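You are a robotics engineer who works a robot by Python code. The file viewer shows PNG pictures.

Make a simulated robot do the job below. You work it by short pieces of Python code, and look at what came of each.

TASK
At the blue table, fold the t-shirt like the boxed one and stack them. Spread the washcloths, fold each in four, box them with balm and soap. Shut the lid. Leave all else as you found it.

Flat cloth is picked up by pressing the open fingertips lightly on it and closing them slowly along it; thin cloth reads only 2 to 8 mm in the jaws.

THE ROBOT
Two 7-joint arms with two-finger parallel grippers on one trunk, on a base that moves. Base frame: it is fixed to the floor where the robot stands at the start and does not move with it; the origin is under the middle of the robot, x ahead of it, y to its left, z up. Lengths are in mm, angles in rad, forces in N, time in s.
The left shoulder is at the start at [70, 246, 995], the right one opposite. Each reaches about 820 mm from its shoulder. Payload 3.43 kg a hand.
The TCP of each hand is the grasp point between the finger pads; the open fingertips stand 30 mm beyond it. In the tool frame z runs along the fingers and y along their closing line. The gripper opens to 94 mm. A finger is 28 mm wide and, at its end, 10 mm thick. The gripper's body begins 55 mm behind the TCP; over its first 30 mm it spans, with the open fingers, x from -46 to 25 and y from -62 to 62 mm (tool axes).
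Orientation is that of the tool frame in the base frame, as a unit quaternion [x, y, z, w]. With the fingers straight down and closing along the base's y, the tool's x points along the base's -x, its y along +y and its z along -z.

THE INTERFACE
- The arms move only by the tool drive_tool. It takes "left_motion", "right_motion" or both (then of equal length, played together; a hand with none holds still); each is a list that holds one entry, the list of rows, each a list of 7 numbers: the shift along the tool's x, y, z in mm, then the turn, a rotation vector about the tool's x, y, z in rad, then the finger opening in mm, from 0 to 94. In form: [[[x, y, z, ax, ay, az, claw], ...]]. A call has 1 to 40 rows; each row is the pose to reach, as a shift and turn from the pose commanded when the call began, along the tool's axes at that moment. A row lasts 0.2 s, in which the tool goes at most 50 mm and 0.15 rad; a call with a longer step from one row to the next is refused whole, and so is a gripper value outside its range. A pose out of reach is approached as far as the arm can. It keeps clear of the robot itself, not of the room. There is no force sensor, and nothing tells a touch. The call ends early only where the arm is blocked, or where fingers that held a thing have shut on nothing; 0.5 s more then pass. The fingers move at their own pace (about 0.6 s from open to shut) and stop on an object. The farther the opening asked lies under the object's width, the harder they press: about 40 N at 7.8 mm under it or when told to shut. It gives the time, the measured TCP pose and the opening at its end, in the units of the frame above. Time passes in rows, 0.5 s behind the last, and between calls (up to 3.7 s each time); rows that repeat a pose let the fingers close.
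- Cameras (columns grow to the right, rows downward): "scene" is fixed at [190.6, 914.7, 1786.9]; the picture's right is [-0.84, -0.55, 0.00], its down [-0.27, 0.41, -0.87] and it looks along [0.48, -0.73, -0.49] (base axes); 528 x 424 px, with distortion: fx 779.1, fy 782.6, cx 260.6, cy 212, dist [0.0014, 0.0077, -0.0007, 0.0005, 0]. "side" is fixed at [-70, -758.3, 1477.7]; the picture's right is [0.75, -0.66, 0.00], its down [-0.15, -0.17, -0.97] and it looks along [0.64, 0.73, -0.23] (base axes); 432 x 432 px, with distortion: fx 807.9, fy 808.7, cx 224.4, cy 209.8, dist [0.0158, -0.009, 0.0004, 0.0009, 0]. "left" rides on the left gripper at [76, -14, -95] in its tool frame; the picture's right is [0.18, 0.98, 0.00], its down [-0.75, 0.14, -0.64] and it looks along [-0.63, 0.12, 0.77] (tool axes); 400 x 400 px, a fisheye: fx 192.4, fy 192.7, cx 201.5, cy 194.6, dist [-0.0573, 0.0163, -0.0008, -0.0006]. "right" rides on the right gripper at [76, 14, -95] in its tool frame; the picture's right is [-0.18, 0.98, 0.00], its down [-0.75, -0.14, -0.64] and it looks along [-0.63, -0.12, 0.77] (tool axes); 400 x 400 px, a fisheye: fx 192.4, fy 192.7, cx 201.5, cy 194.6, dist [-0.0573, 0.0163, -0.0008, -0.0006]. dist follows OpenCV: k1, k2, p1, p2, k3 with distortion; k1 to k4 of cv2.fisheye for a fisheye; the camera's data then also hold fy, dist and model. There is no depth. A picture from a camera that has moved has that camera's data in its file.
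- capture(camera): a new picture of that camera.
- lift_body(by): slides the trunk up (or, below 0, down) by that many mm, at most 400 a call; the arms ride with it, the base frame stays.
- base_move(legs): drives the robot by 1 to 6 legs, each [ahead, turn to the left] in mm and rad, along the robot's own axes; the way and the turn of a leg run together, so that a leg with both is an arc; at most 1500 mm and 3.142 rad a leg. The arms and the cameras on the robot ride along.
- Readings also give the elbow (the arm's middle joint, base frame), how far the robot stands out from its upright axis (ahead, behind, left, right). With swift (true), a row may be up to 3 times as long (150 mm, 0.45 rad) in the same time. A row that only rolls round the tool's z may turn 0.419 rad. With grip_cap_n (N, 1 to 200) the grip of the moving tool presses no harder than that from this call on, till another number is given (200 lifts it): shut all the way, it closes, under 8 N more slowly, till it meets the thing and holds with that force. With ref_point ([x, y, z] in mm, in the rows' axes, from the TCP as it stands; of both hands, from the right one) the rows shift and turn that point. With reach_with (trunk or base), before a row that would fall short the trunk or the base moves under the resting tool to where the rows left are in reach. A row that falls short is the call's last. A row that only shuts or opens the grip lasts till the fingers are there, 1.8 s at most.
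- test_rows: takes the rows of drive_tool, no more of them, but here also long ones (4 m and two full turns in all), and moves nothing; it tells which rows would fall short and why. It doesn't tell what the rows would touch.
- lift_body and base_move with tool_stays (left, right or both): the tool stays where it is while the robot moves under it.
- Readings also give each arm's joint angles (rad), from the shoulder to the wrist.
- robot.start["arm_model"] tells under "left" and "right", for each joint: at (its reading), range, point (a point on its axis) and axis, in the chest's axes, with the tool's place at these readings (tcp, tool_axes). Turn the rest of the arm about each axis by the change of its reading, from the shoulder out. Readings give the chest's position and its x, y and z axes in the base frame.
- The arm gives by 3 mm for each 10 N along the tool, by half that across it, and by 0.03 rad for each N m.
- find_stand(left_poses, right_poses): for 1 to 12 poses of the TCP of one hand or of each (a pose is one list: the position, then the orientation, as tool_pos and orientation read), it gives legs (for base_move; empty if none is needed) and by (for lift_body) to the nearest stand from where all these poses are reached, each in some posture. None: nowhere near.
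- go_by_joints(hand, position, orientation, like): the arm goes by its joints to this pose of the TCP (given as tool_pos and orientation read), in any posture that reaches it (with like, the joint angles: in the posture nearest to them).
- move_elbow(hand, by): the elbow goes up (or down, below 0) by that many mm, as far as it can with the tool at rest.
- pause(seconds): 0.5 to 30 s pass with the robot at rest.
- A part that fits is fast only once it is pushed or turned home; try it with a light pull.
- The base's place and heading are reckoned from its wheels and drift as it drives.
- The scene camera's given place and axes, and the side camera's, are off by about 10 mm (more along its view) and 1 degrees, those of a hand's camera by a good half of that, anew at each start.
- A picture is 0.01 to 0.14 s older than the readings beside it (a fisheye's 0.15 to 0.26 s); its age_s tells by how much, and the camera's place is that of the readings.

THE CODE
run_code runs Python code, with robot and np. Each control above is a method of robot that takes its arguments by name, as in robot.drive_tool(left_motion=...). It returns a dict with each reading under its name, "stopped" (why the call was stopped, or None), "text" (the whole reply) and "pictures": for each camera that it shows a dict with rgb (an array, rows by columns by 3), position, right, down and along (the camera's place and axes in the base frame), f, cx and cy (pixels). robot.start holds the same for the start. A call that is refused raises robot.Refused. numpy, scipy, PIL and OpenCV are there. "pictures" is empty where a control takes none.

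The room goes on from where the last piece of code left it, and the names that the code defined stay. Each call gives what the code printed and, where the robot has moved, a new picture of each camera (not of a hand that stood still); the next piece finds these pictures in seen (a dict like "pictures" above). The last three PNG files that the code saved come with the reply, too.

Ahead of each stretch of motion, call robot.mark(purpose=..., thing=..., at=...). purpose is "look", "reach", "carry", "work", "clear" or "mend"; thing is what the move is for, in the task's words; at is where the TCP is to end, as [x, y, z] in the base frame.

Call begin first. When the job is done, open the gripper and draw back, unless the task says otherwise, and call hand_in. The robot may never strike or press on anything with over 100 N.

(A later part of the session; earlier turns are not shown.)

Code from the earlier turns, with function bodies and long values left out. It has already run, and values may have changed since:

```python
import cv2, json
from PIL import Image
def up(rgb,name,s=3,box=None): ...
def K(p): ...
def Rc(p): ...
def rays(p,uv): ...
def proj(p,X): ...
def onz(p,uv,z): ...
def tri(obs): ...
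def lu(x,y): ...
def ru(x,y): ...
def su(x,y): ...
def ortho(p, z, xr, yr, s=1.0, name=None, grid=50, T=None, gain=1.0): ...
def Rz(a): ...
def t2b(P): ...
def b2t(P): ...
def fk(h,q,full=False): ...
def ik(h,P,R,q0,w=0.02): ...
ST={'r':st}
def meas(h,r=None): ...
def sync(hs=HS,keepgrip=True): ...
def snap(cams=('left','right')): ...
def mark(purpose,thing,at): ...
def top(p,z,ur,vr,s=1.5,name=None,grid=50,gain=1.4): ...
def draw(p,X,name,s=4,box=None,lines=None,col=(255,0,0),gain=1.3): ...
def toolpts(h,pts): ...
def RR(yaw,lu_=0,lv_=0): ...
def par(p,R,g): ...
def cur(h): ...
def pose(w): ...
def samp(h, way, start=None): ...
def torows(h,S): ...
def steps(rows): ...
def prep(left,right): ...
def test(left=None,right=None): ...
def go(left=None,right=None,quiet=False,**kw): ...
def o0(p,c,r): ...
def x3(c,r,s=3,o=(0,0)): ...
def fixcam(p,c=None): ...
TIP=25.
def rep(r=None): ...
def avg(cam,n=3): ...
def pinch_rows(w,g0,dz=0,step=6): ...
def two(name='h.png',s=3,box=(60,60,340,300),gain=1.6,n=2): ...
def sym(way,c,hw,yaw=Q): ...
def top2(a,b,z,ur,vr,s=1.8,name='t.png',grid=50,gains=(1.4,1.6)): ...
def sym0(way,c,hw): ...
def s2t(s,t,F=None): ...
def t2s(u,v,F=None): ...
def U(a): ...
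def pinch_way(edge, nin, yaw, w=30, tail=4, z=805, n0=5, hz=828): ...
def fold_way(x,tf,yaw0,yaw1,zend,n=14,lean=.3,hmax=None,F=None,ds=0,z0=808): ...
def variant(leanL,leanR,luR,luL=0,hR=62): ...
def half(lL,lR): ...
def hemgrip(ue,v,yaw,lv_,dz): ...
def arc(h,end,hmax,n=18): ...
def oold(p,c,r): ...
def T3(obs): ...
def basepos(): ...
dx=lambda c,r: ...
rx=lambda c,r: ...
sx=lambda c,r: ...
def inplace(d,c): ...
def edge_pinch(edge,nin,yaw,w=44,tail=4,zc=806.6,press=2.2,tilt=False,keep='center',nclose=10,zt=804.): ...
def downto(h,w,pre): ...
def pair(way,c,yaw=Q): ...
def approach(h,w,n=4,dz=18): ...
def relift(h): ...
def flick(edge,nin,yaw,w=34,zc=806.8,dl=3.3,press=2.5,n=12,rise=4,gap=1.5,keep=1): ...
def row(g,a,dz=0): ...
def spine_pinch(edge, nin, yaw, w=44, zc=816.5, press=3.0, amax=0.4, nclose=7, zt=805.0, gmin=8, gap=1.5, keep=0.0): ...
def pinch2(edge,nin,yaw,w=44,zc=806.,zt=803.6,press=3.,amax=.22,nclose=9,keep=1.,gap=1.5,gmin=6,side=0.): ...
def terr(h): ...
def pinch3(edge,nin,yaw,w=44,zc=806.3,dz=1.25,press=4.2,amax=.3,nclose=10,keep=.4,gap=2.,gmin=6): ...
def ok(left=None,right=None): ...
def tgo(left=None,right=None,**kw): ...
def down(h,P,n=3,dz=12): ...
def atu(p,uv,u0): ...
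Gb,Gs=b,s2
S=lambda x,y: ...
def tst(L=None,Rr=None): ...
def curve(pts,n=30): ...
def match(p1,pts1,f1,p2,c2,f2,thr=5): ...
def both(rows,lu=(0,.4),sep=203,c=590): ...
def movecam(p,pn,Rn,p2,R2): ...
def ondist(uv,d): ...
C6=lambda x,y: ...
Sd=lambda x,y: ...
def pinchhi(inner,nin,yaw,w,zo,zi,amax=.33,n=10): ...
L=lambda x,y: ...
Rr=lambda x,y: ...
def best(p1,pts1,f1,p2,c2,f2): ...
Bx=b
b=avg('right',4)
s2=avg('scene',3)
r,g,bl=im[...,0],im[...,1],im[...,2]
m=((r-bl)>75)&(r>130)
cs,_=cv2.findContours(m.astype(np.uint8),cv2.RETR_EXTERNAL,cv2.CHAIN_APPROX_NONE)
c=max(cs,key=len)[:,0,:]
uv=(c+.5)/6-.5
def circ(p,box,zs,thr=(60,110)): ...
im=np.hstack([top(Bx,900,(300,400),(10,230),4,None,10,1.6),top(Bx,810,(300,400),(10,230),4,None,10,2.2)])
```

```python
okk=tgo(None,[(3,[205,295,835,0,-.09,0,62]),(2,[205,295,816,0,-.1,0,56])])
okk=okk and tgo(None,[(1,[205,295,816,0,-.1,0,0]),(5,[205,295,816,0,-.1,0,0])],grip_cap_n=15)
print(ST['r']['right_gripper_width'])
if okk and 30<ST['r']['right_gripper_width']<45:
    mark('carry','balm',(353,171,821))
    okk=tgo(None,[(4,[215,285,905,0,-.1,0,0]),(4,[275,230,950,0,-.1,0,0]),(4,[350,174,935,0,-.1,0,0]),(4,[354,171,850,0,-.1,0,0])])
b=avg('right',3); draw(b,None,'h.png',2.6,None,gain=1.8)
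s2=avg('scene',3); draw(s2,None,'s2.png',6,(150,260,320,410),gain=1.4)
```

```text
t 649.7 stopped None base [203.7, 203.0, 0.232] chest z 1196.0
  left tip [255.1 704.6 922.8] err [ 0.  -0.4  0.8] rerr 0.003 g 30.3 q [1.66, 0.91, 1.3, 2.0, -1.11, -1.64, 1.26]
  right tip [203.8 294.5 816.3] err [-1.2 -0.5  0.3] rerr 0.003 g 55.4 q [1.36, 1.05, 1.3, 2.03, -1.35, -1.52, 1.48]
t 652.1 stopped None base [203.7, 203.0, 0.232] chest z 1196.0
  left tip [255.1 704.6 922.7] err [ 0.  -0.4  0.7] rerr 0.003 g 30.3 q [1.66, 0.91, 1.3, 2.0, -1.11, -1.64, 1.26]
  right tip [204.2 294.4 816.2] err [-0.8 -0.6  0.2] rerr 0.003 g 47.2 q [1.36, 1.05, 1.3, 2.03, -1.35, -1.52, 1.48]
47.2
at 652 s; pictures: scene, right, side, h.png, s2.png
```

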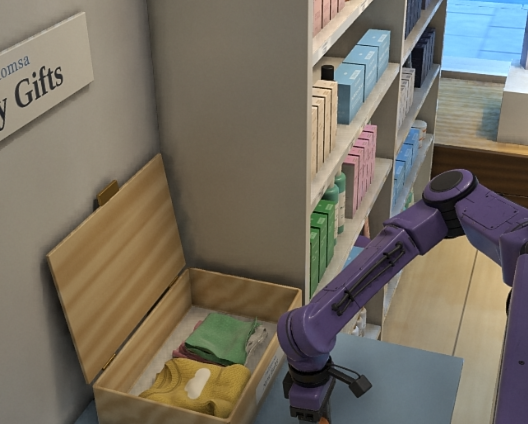

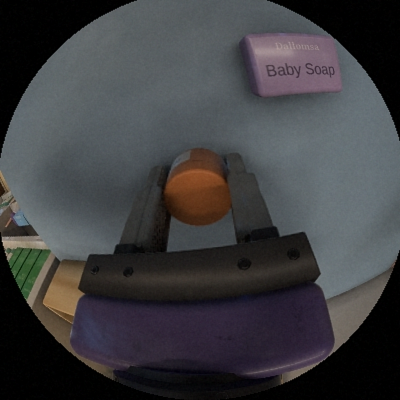

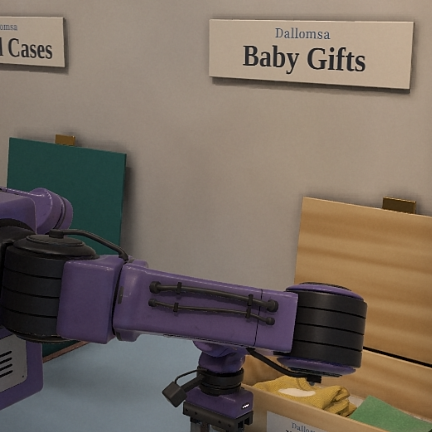

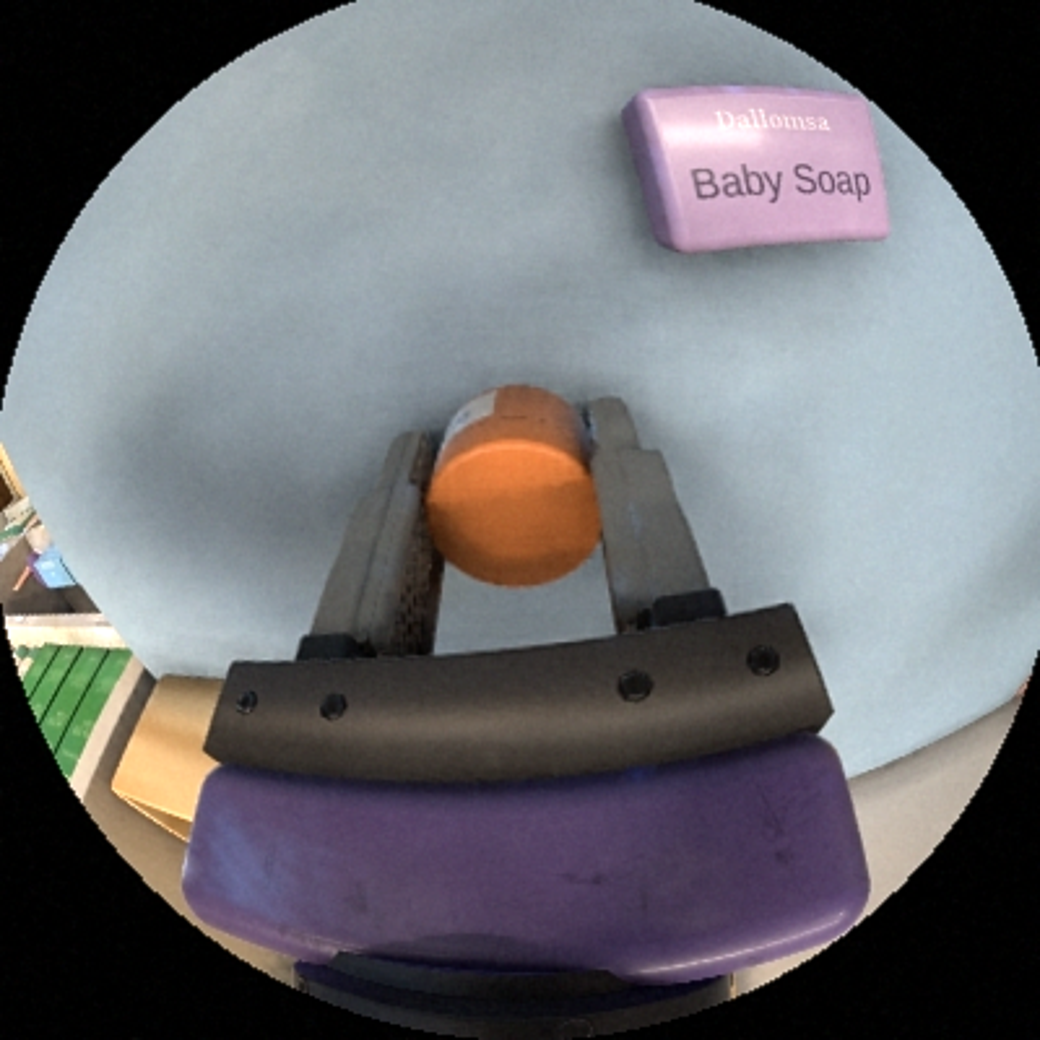

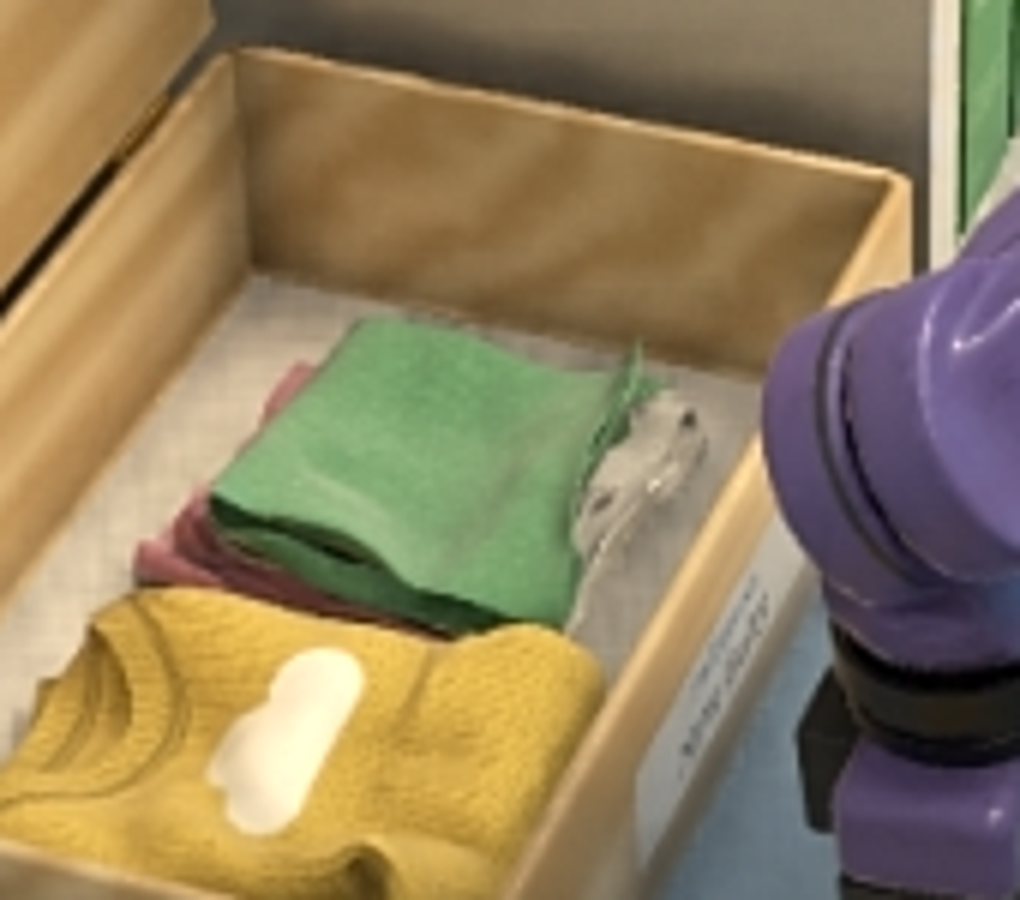

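```python
im=cv2.resize(b['rgb'].astype(np.float32),None,fx=6,fy=6,interpolation=cv2.INTER_CUBIC)
pts=np.array([(428,505),(440,470),(475,445),(515,438),(560,445),(592,470),(602,520),(585,560),(555,581),(520,587),(480,578),(445,552)])/2.6-.3
for z in (835,840,845,850):
    X=np.array([b2t(x) for x in onz(b,pts,z)])[:,:2]
    A=np.c_[2*X,np.ones(len(X))]; s_=np.linalg.lstsq(A,(X**2).sum(1),rcond=None)[0]; print(z,s_[:2].round(1),'D',2*np.sqrt(s_[2]+s_[0]**2+s_[1]**2).round(1))
print('bottom near',b2t(onz(b,np.array([518/2.6,385/2.6]),805)[0]))
top(b,843,(160,250),(250,340),8,'t.png',10,1.7)
top(b,826,(80,170),(320,440),7,'t2.png',10,1.5)
```

```text
835 [214.9 293.8] D 50.2
840 [211.4 294.6] D 48.0
845 [207.9 295.5] D 45.8
850 [204.4 296.3] D 43.4
bottom near [187.6 299.2 805. ]
at 652 s; pictures: t.png, t2.png
```

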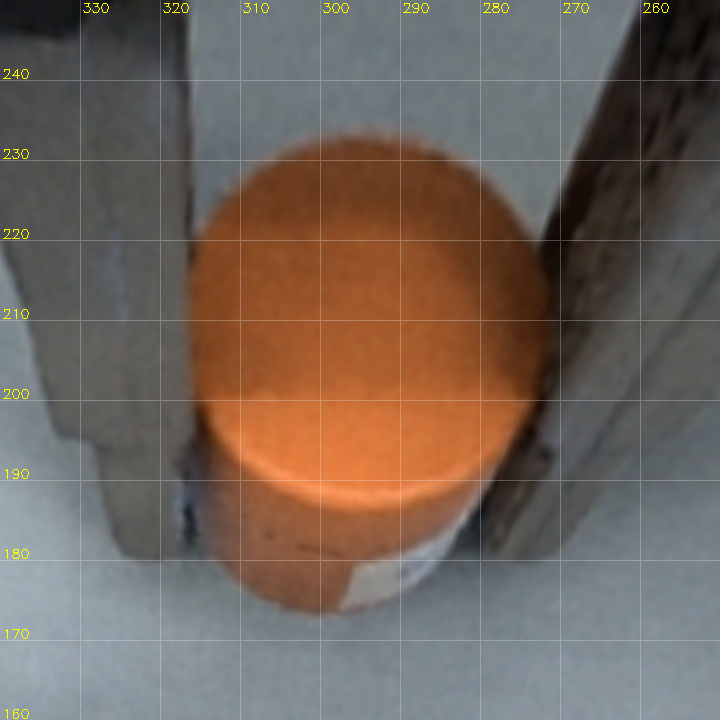

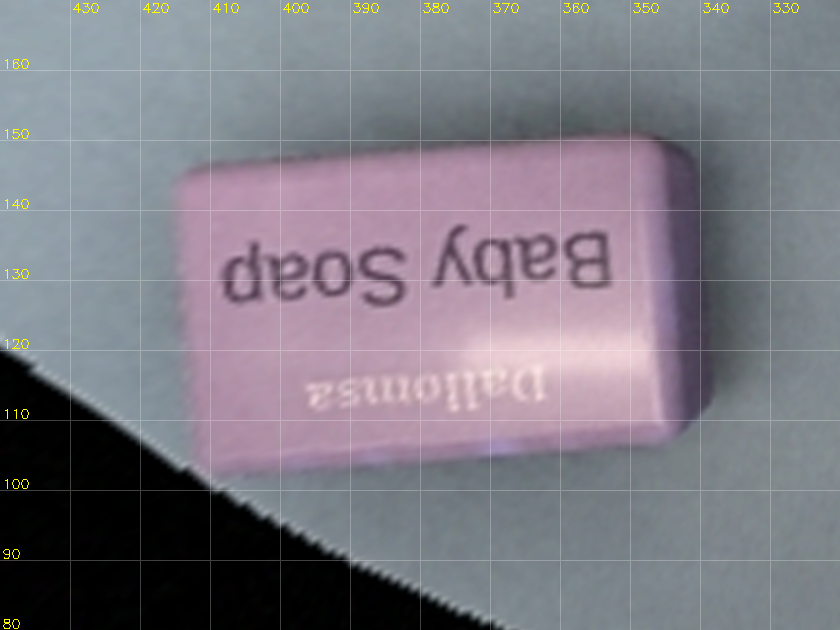

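```python
mark('carry','balm',(348,169,821))
okk=tgo(None,[(4,[215,285,905,0,-.1,0,0]),(4,[275,230,950,0,-.1,0,0]),(4,[350,172,935,0,-.1,0,0]),(4,[351,169,868,0,-.1,0,0])])
b=avg('right',3); draw(b,None,'h.png',2.6,None,gain=1.8)
s2=avg('scene',3); draw(s2,None,'s2.png',6,(150,260,320,410),gain=1.4)
```

```text
t 655.9 stopped None base [203.7, 203.0, 0.232] chest z 1195.8
  left tip [255.2 704.6 922.7] err [ 0.1 -0.4  0.7] rerr 0.003 g 30.3 q [1.66, 0.91, 1.3, 2.0, -1.11, -1.64, 1.26]
  right tip [350.8 168.5 868.2] err [-0.2 -0.5  0.2] rerr 0.001 g 47.2 q [1.45, 0.98, 1.42, 1.42, -1.04, -1.68, 0.96]
at 656 s; pictures: scene, right, side, h.png, s2.png
```

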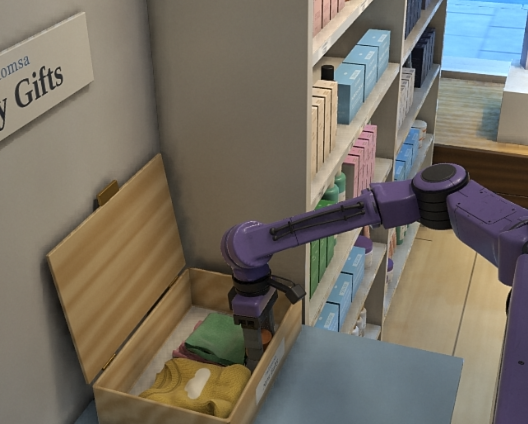

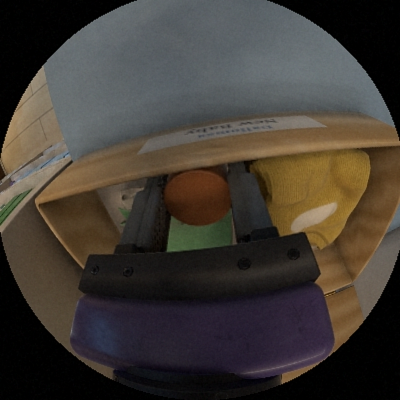

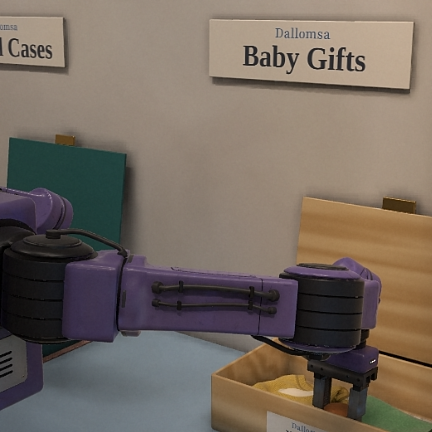

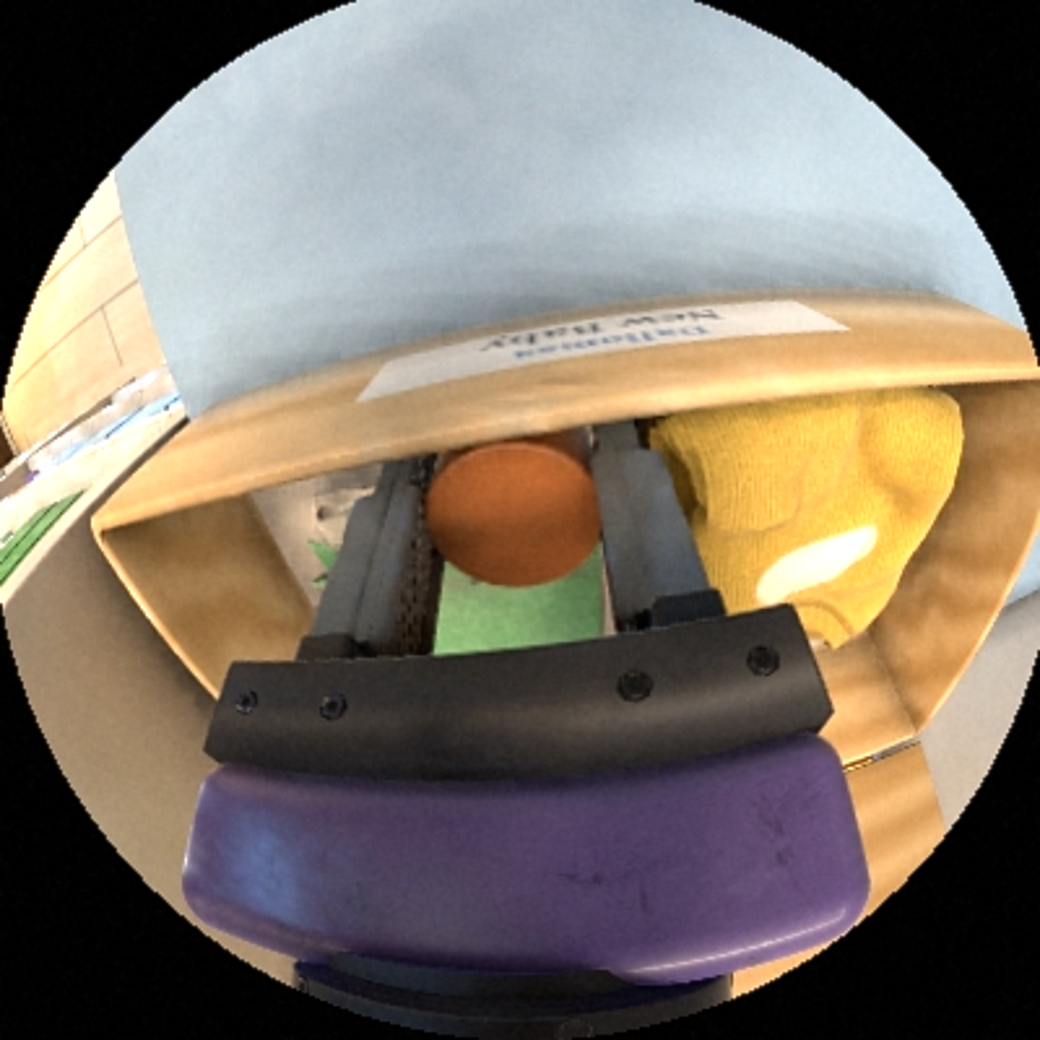

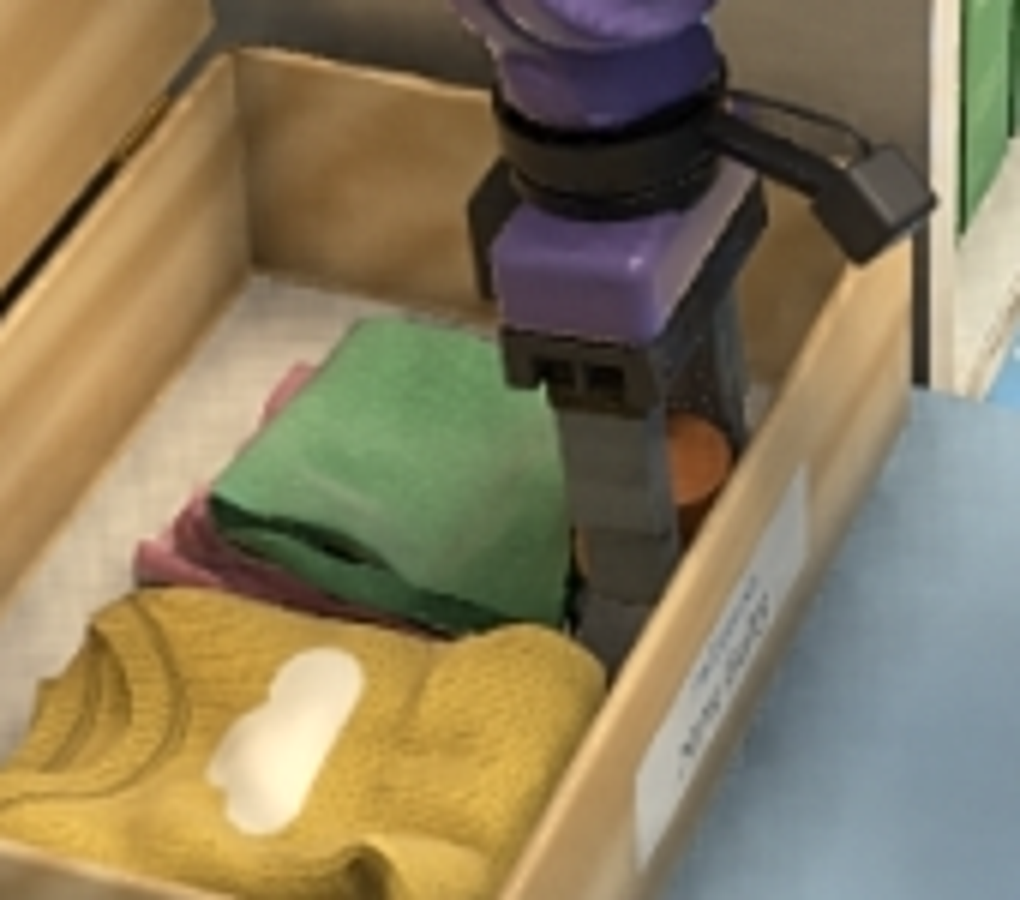

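```python
print(b2t(b['position']),b2t(Bx['position']))
for z in (895,900,905,910):
    print(z,[b2t(onz(b,np.array(q)/2.6-.3,z)[0]).round(1).tolist() for q in [(300,478),(520,436),(760,400)]])
top(b,902,(300,360),(10,260),5,'t.png',10,1.5)
```

```text
[283.1 186.4 999.6] [ 393.   208.7 1059.8]
895 [[332.6, 115.1, 895.0], [332.9, 174.6, 895.0], [332.5, 233.9, 895.0]]
900 [[330.2, 118.5, 900.0], [330.5, 175.2, 900.0], [330.1, 231.6, 900.0]]
905 [[327.8, 121.9, 905.0], [328.2, 175.8, 905.0], [327.8, 229.3, 905.0]]
910 [[325.5, 125.3, 910.0], [325.8, 176.3, 910.0], [325.4, 227.1, 910.0]]
at 656 s; pictures: t.png
```

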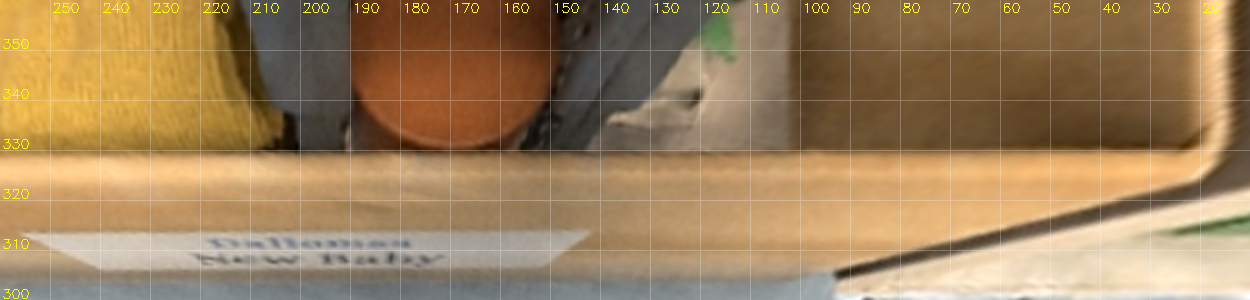

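```python
okk=tgo(None,[(2,[348.3,169,850,0,-.1,0,0]),(4,[348,169,821,0,-.1,0,0])])
s2=avg('scene',3); draw(s2,None,'s2.png',6,(150,260,320,410),gain=1.4)
```

```text
t 657.7 stopped None base [203.7, 203.0, 0.232] chest z 1195.7
  left tip [254.8 704.8 922.8] err [-0.2 -0.2  0.8] rerr 0.003 g 30.3 q [1.66, 0.91, 1.3, 2.0, -1.11, -1.64, 1.26]
  right tip [347.5 169.1 823. ] err [-0.5  0.2  2. ] rerr 0.006 g 47.2 q [1.36, 0.94, 1.42, 1.37, -1.12, -1.57, 0.91]
at 658 s; pictures: scene, right, side, s2.png
```

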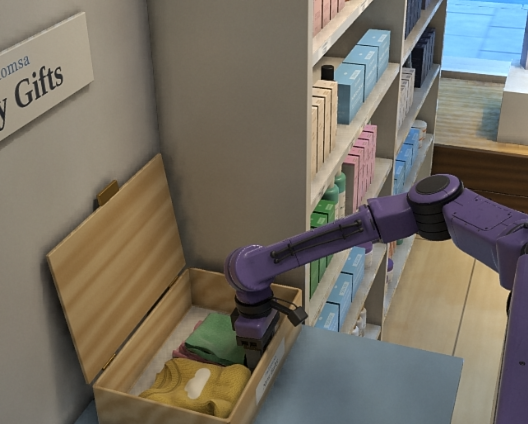

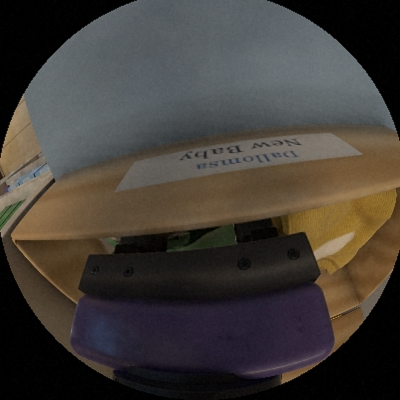

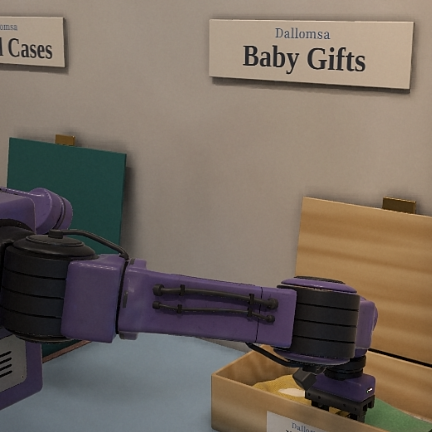

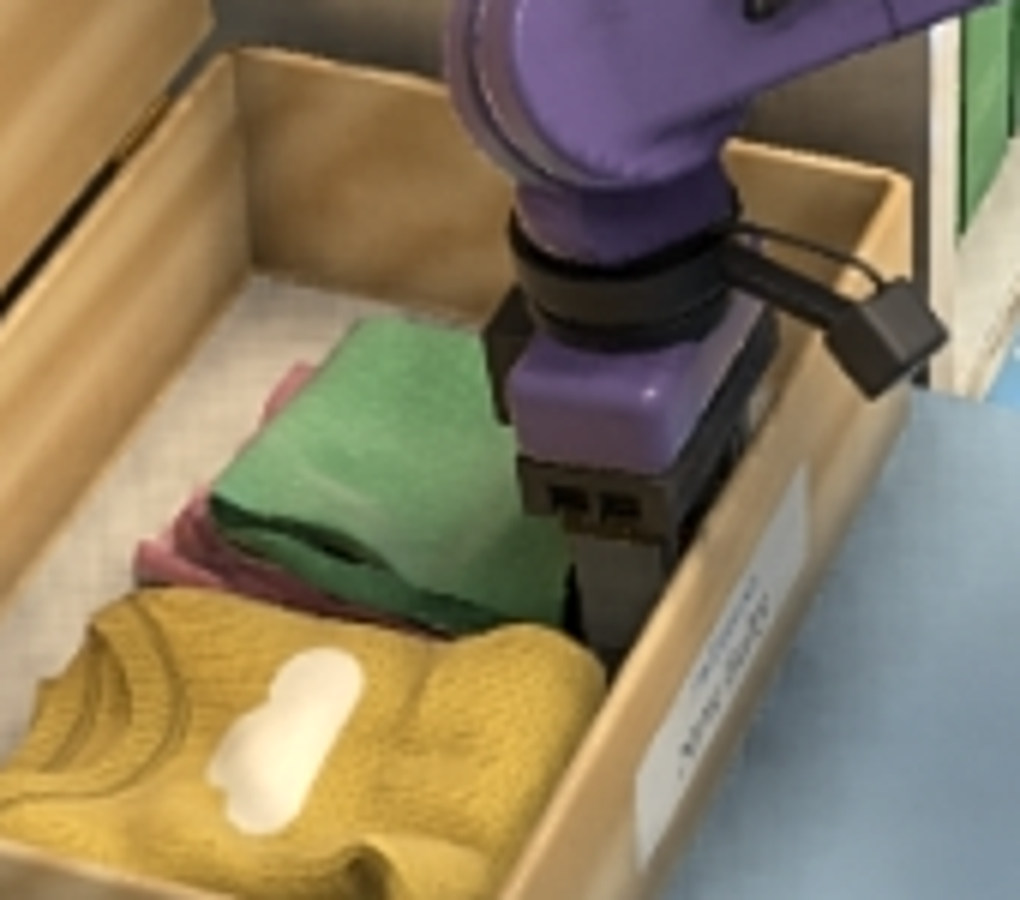

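```python
mark('clear','balm',(356,169,930))
okk=tgo(None,[(2,[348,169,822.5,0,-.1,0,56]),(1,[348,169,823,0,-.1,0,56]),(4,[355,169,925,0,-.1,0,56])])
mark('reach','soap',(126.8,378.7,811))
okk=okk and tgo(None,[(3,[305,215,945,0,-.1,0,70]),(6,[150,355,900,.08,-.1,0,88]),(3,[129,378.7,845,.08,-.1,0,88]),(3,[127.3,378.9,811,.08,-.1,0,84])])
okk=okk and tgo(None,[(1,[127.3,378.9,811,.08,-.1,0,0]),(4,[127.3,378.9,811,.08,-.1,0,0])],grip_cap_n=15)
b=avg('right',3); draw(b,None,'h.png',2.6,None,gain=1.6)
s2=avg('scene',3); draw(s2,None,'s2.png',6,(150,260,320,410),gain=1.4)
top(b,826,(80,170),(320,440),7,'t2.png',10,1.5)
```

```text
t 659.9 stopped None base [203.7, 203.0, 0.232] chest z 1197.3
  left tip [255.2 704.6 922.6] err [ 0.2 -0.4  0.6] rerr 0.003 g 30.3 q [1.66, 0.91, 1.3, 2.0, -1.12, -1.63, 1.26]
  right tip [355.1 168.7 925.1] err [ 0.1 -0.2  0.1] rerr 0.004 g 56.2 q [1.54, 1.0, 1.44, 1.45, -0.95, -1.83, 1.04]
t 663.3 stopped None base [203.7, 203.0, 0.232] chest z 1196.2
  left tip [255.2 704.6 922.7] err [ 0.1 -0.4  0.7] rerr 0.003 g 30.3 q [1.66, 0.91, 1.3, 2.0, -1.11, -1.64, 1.26]
  right tip [126.4 378.3 811.5] err [-0.7 -0.5  0.5] rerr 0.008 g 83.7 q [1.35, 0.87, 1.23, 2.22, -1.46, -1.52, 1.78]
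t 666.2 stopped None base [203.7, 203.0, 0.232] chest z 1195.7
  left tip [255.2 704.6 922.7] err [ 0.1 -0.4  0.7] rerr 0.003 g 30.3 q [1.66, 0.91, 1.3, 2.0, -1.11, -1.64, 1.26]
  right tip [126.5 378.1 811. ] err [-0.6 -0.7  0. ] rerr 0.008 g 69.6 q [1.32, 0.88, 1.25, 2.22, -1.46, -1.53, 1.78]
at 666 s; pictures: scene, right, side, h.png, s2.png, t2.png
```

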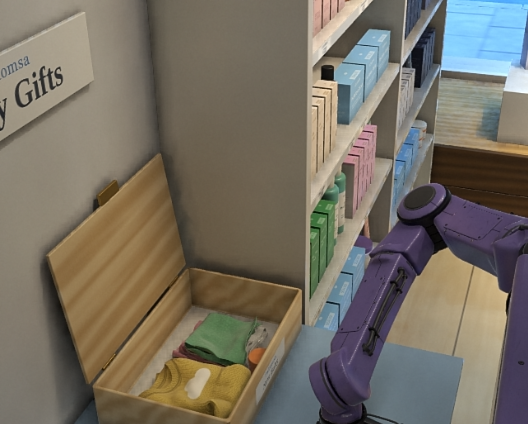

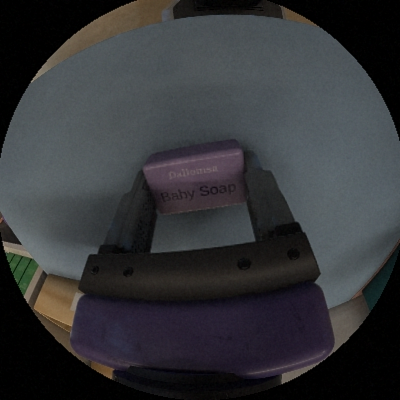

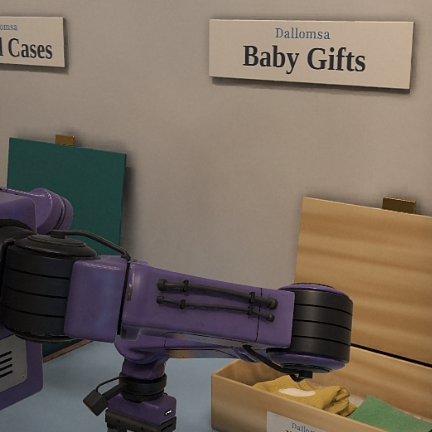

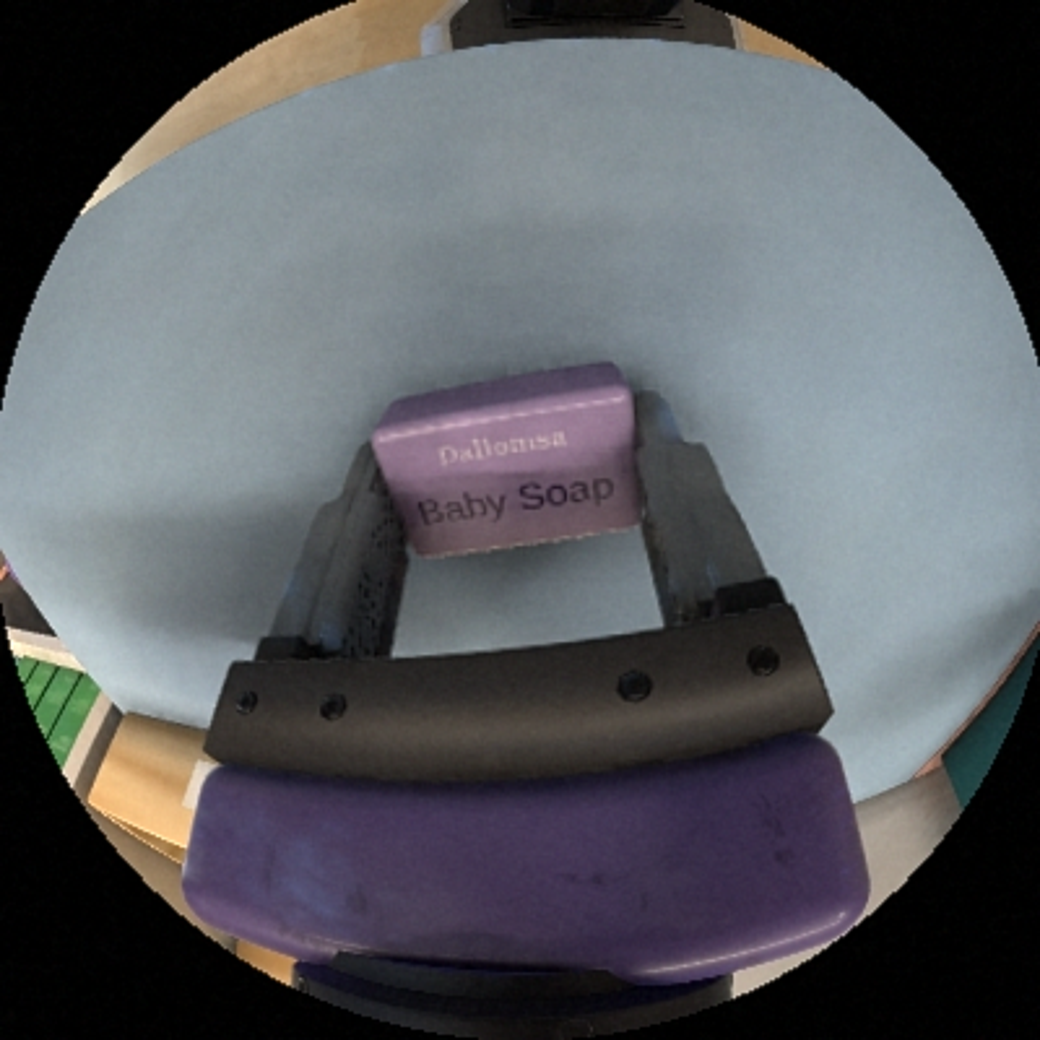

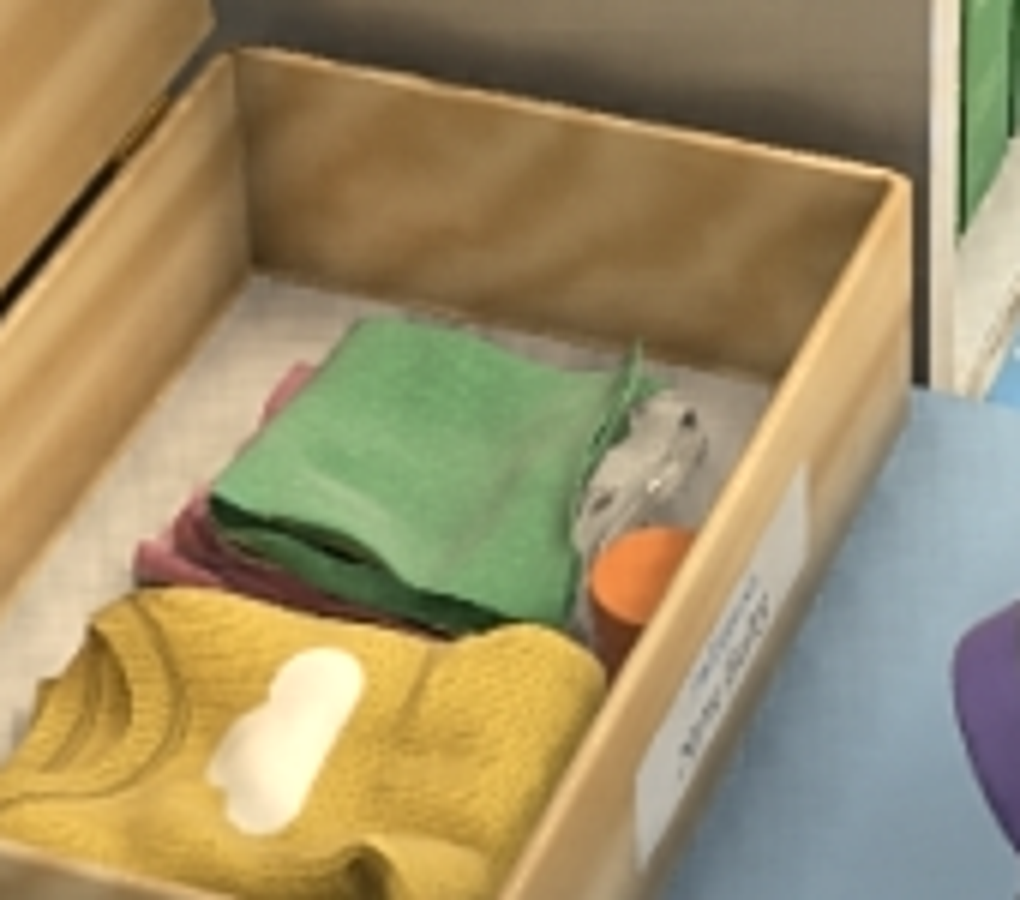

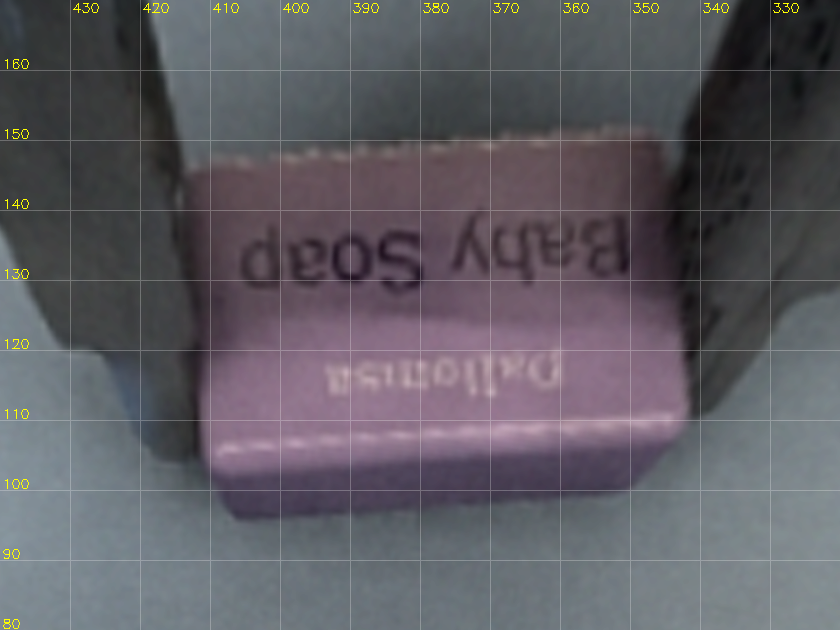

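```python
mark('carry','soap',(352.6,90,817))
okk=tgo(None,[(4,[145,355,905,.08,-.1,0,0]),(5,[255,205,948,.03,-.1,0,0]),(5,[352,95,935,0,-.1,0,0]),(4,[354,90,860,0,-.1,0,0]),(4,[352.7,90,817,0,-.1,0,0])])
s2=avg('scene',3); draw(s2,None,'s2.png',6,(150,250,330,410),gain=1.4)
```

```text
t 671.0 stopped None base [203.7, 203.0, 0.232] chest z 1198.6
  left tip [254.3 706.  922.7] err [-0.8  1.   0.7] rerr 0.003 g 30.3 q [1.66, 0.91, 1.3, 2.0, -1.12, -1.63, 1.26]
  right tip [355.9  90.3 827.4] err [ 2.9  0.3 10.4] rerr 0.011 g 69.8 q [1.35, 0.99, 1.42, 1.2, -1.08, -1.56, 0.68]
at 671 s; pictures: scene, right, side, s2.png
```

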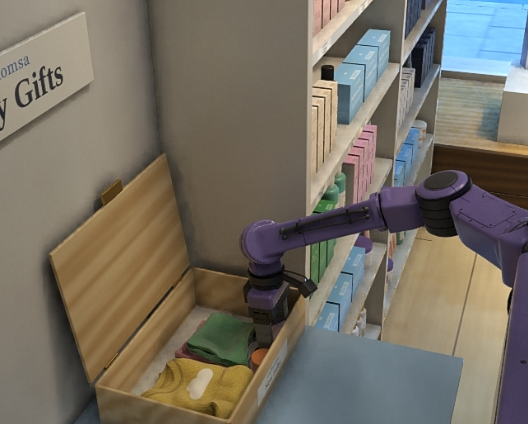

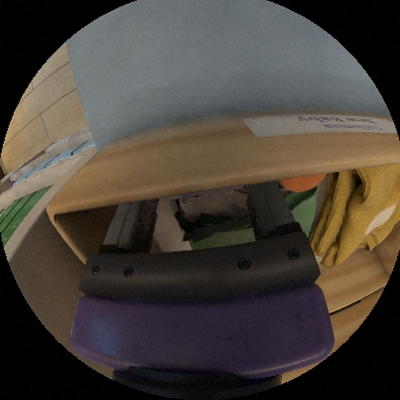

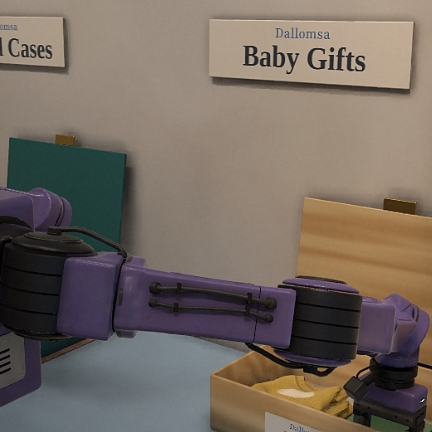

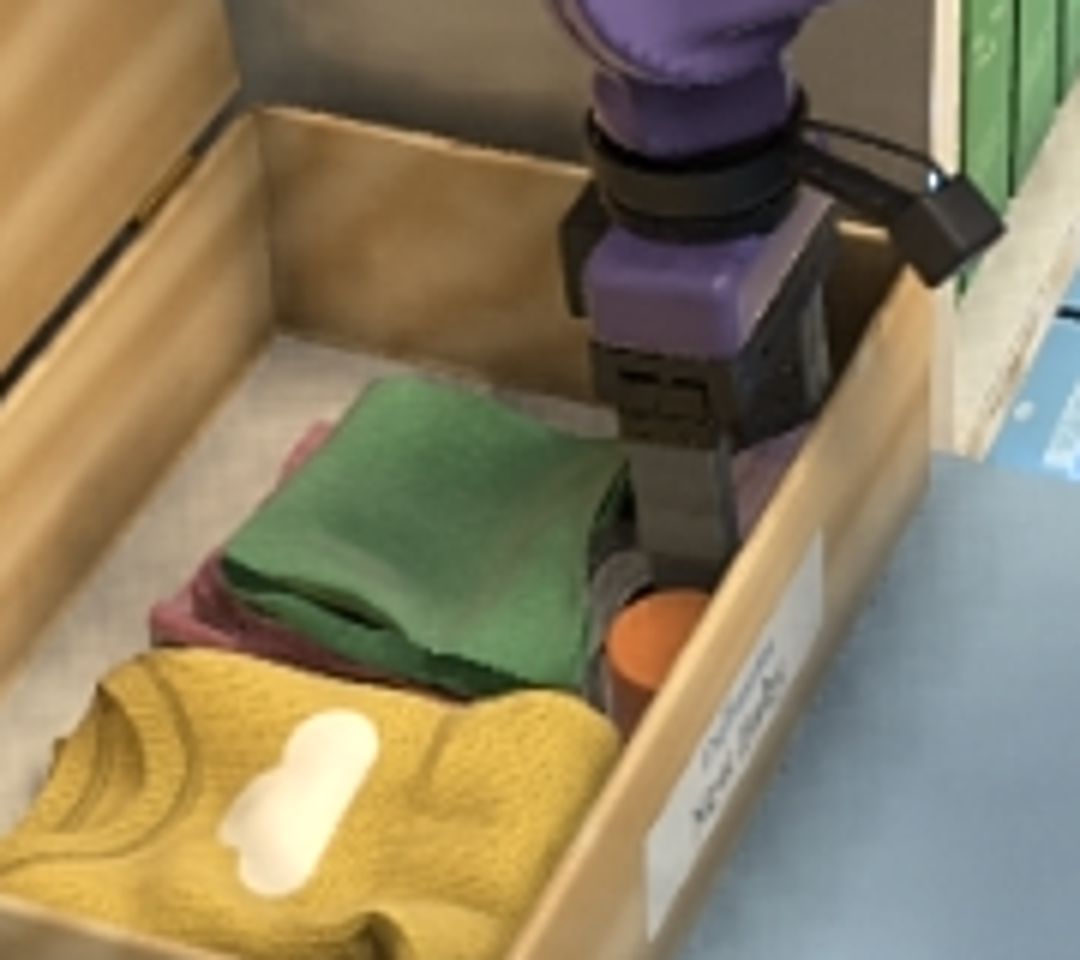

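```python
mark('mend','soap',(355,90,885))
okk=tgo(None,[(4,[355,90,885,0,-.1,0,0])])
b=avg('right',4); draw(b,None,'h.png',2.6,None,gain=1.9)
s2=avg('scene',3); draw(s2,None,'s2.png',6,(150,250,330,410),gain=1.4)
top(b,904,(300,380),(0,260),5,'t.png',10,1.5)
```

```text
t 672.4 stopped None base [203.6, 203.0, 0.23] chest z 1196.4
  left tip [255.3 704.5 922.8] err [ 0.3 -0.6  0.8] rerr 0.003 g 30.3 q [1.66, 0.91, 1.3, 2.0, -1.11, -1.64, 1.26]
  right tip [354.8  89.6 885.8] err [-0.2 -0.3  0.8] rerr 0.006 g 69.8 q [1.47, 1.05, 1.43, 1.29, -1.0, -1.73, 0.78]
at 672 s; pictures: scene, right, side, h.png, s2.png, t.png
```

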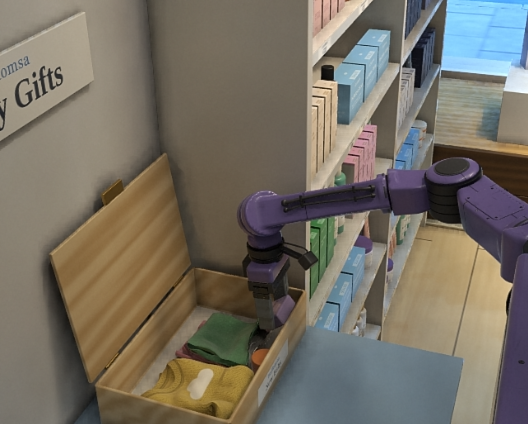

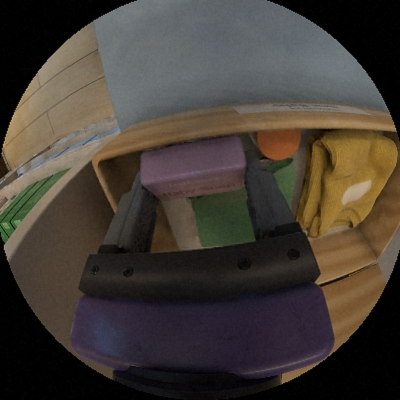

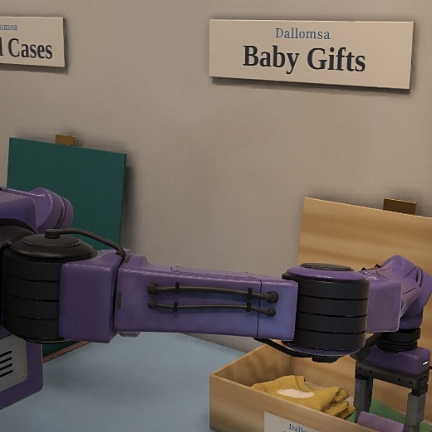

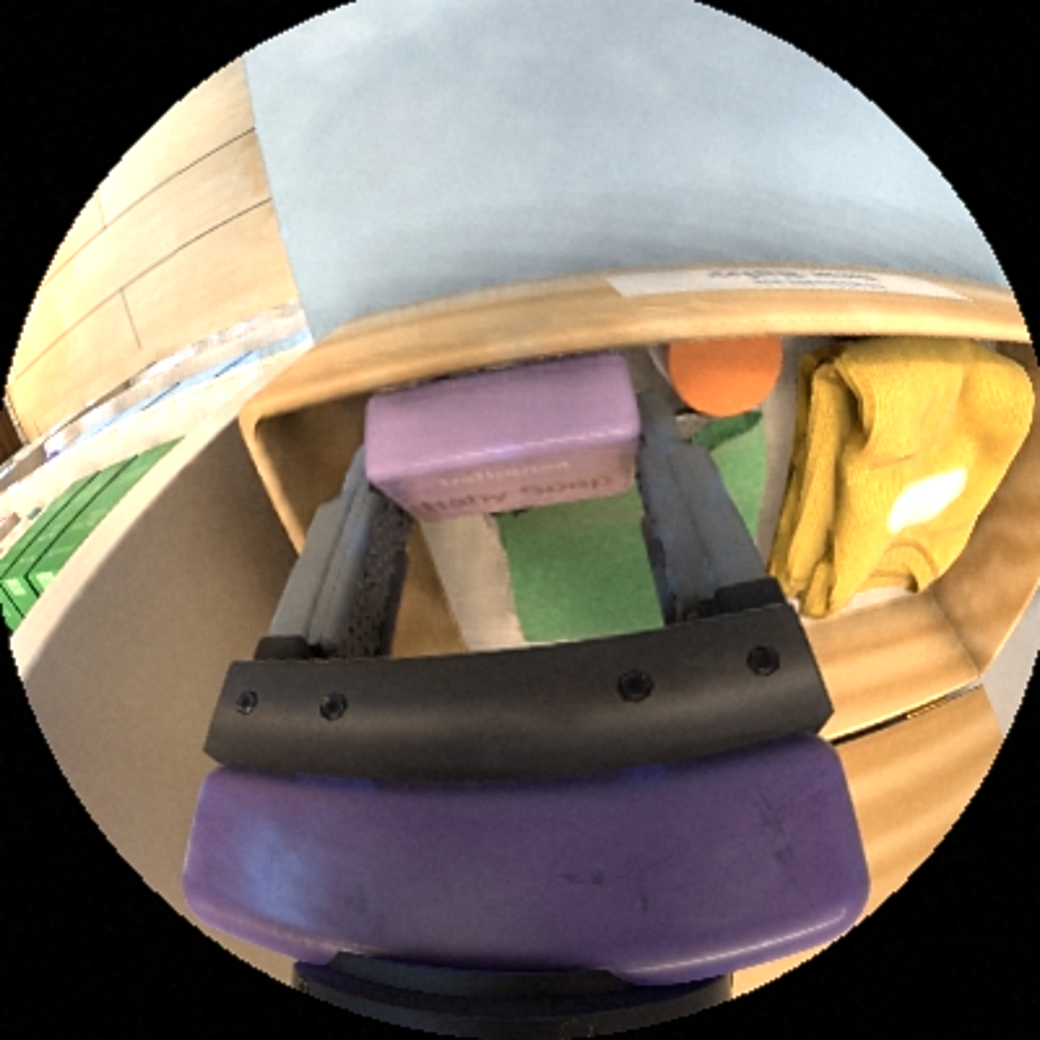

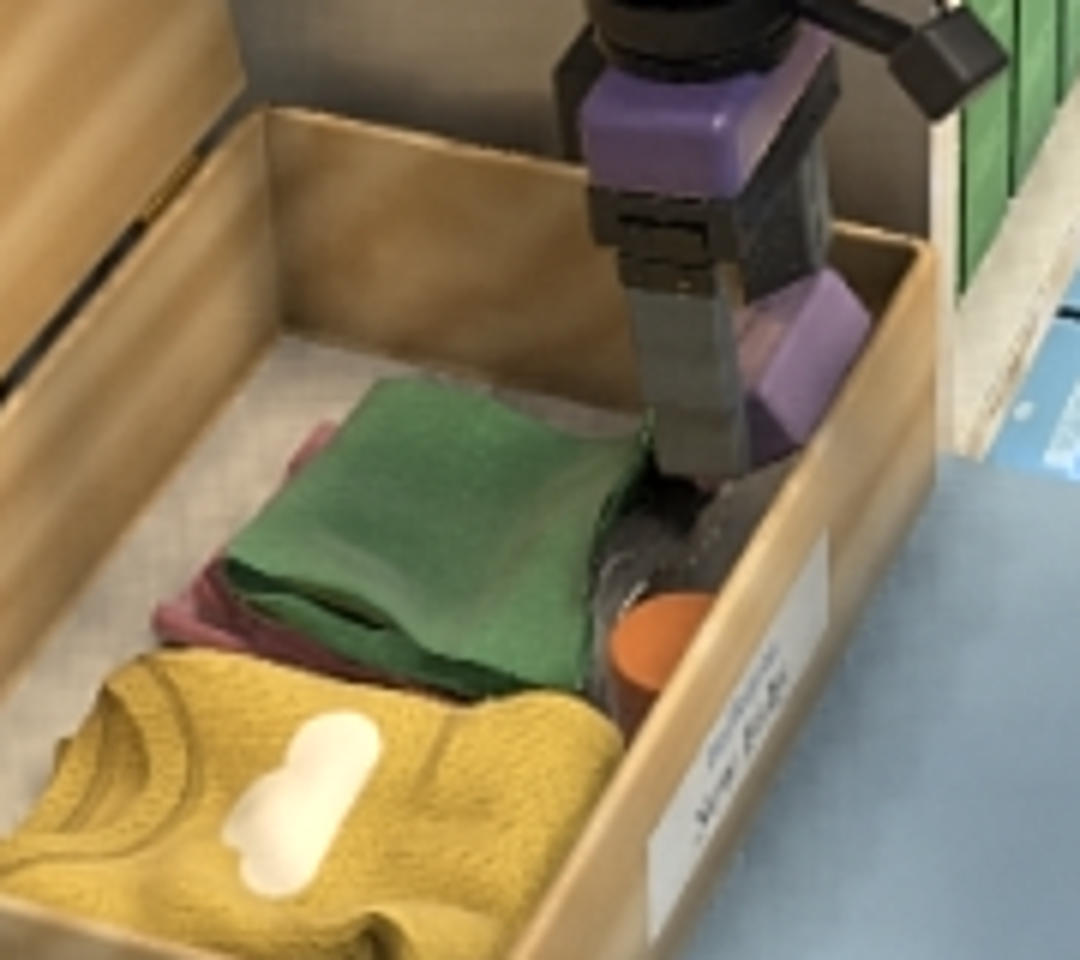

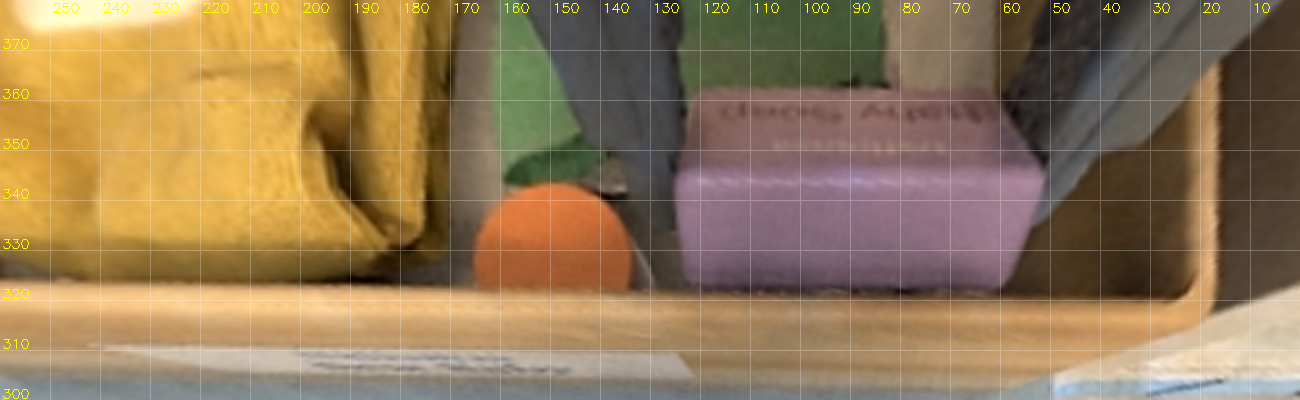

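```python
cam=b2t(b['position'])
def onv(uv,v):
    X=b2t(onz(b,np.array(uv)/2.6-.3,800)[0]); r=X-cam; t=(v-cam[1])/r[1]; return (cam+t*r).round(1)
print('near-top',onv((366,476),55.1),'near-bottom',onv((368,400),55.1),'far-top',onv((424,521),55.1))
draw(b,None,'h.png',8,(130,120,260,210),gain=2.2)
S=lambda x,y:(x/6+150-.42,y/6+250-.42); Rr=lambda x,y:(x/2.6-.3,y/2.6-.3)
print(T3([(b,Rr(368,476)),(s2,S(828,268))]),T3([(b,Rr(370,400)),(s2,S(870,320))]))
print(T3([(b,Rr(638,437)),(s2,S(752,385))]),T3([(b,Rr(622,357)),(s2,S(797,447))]))
```

```text
near-top [340.3  55.1 912.2] near-bottom [326.2  55.1 894.6] far-top [374.9  55.1 884.3]
(array([332.4,  62.9, 926.4]), [0.7, 0.7]) (array([319.6,  61.8, 909.2]), [2.0, 2.0])
(array([336.5, 122. , 921. ]), [0.7, 0.7]) (array([322.7, 122.6, 902.2]), [2.1, 2.1])
at 672 s; pictures: h.png
```

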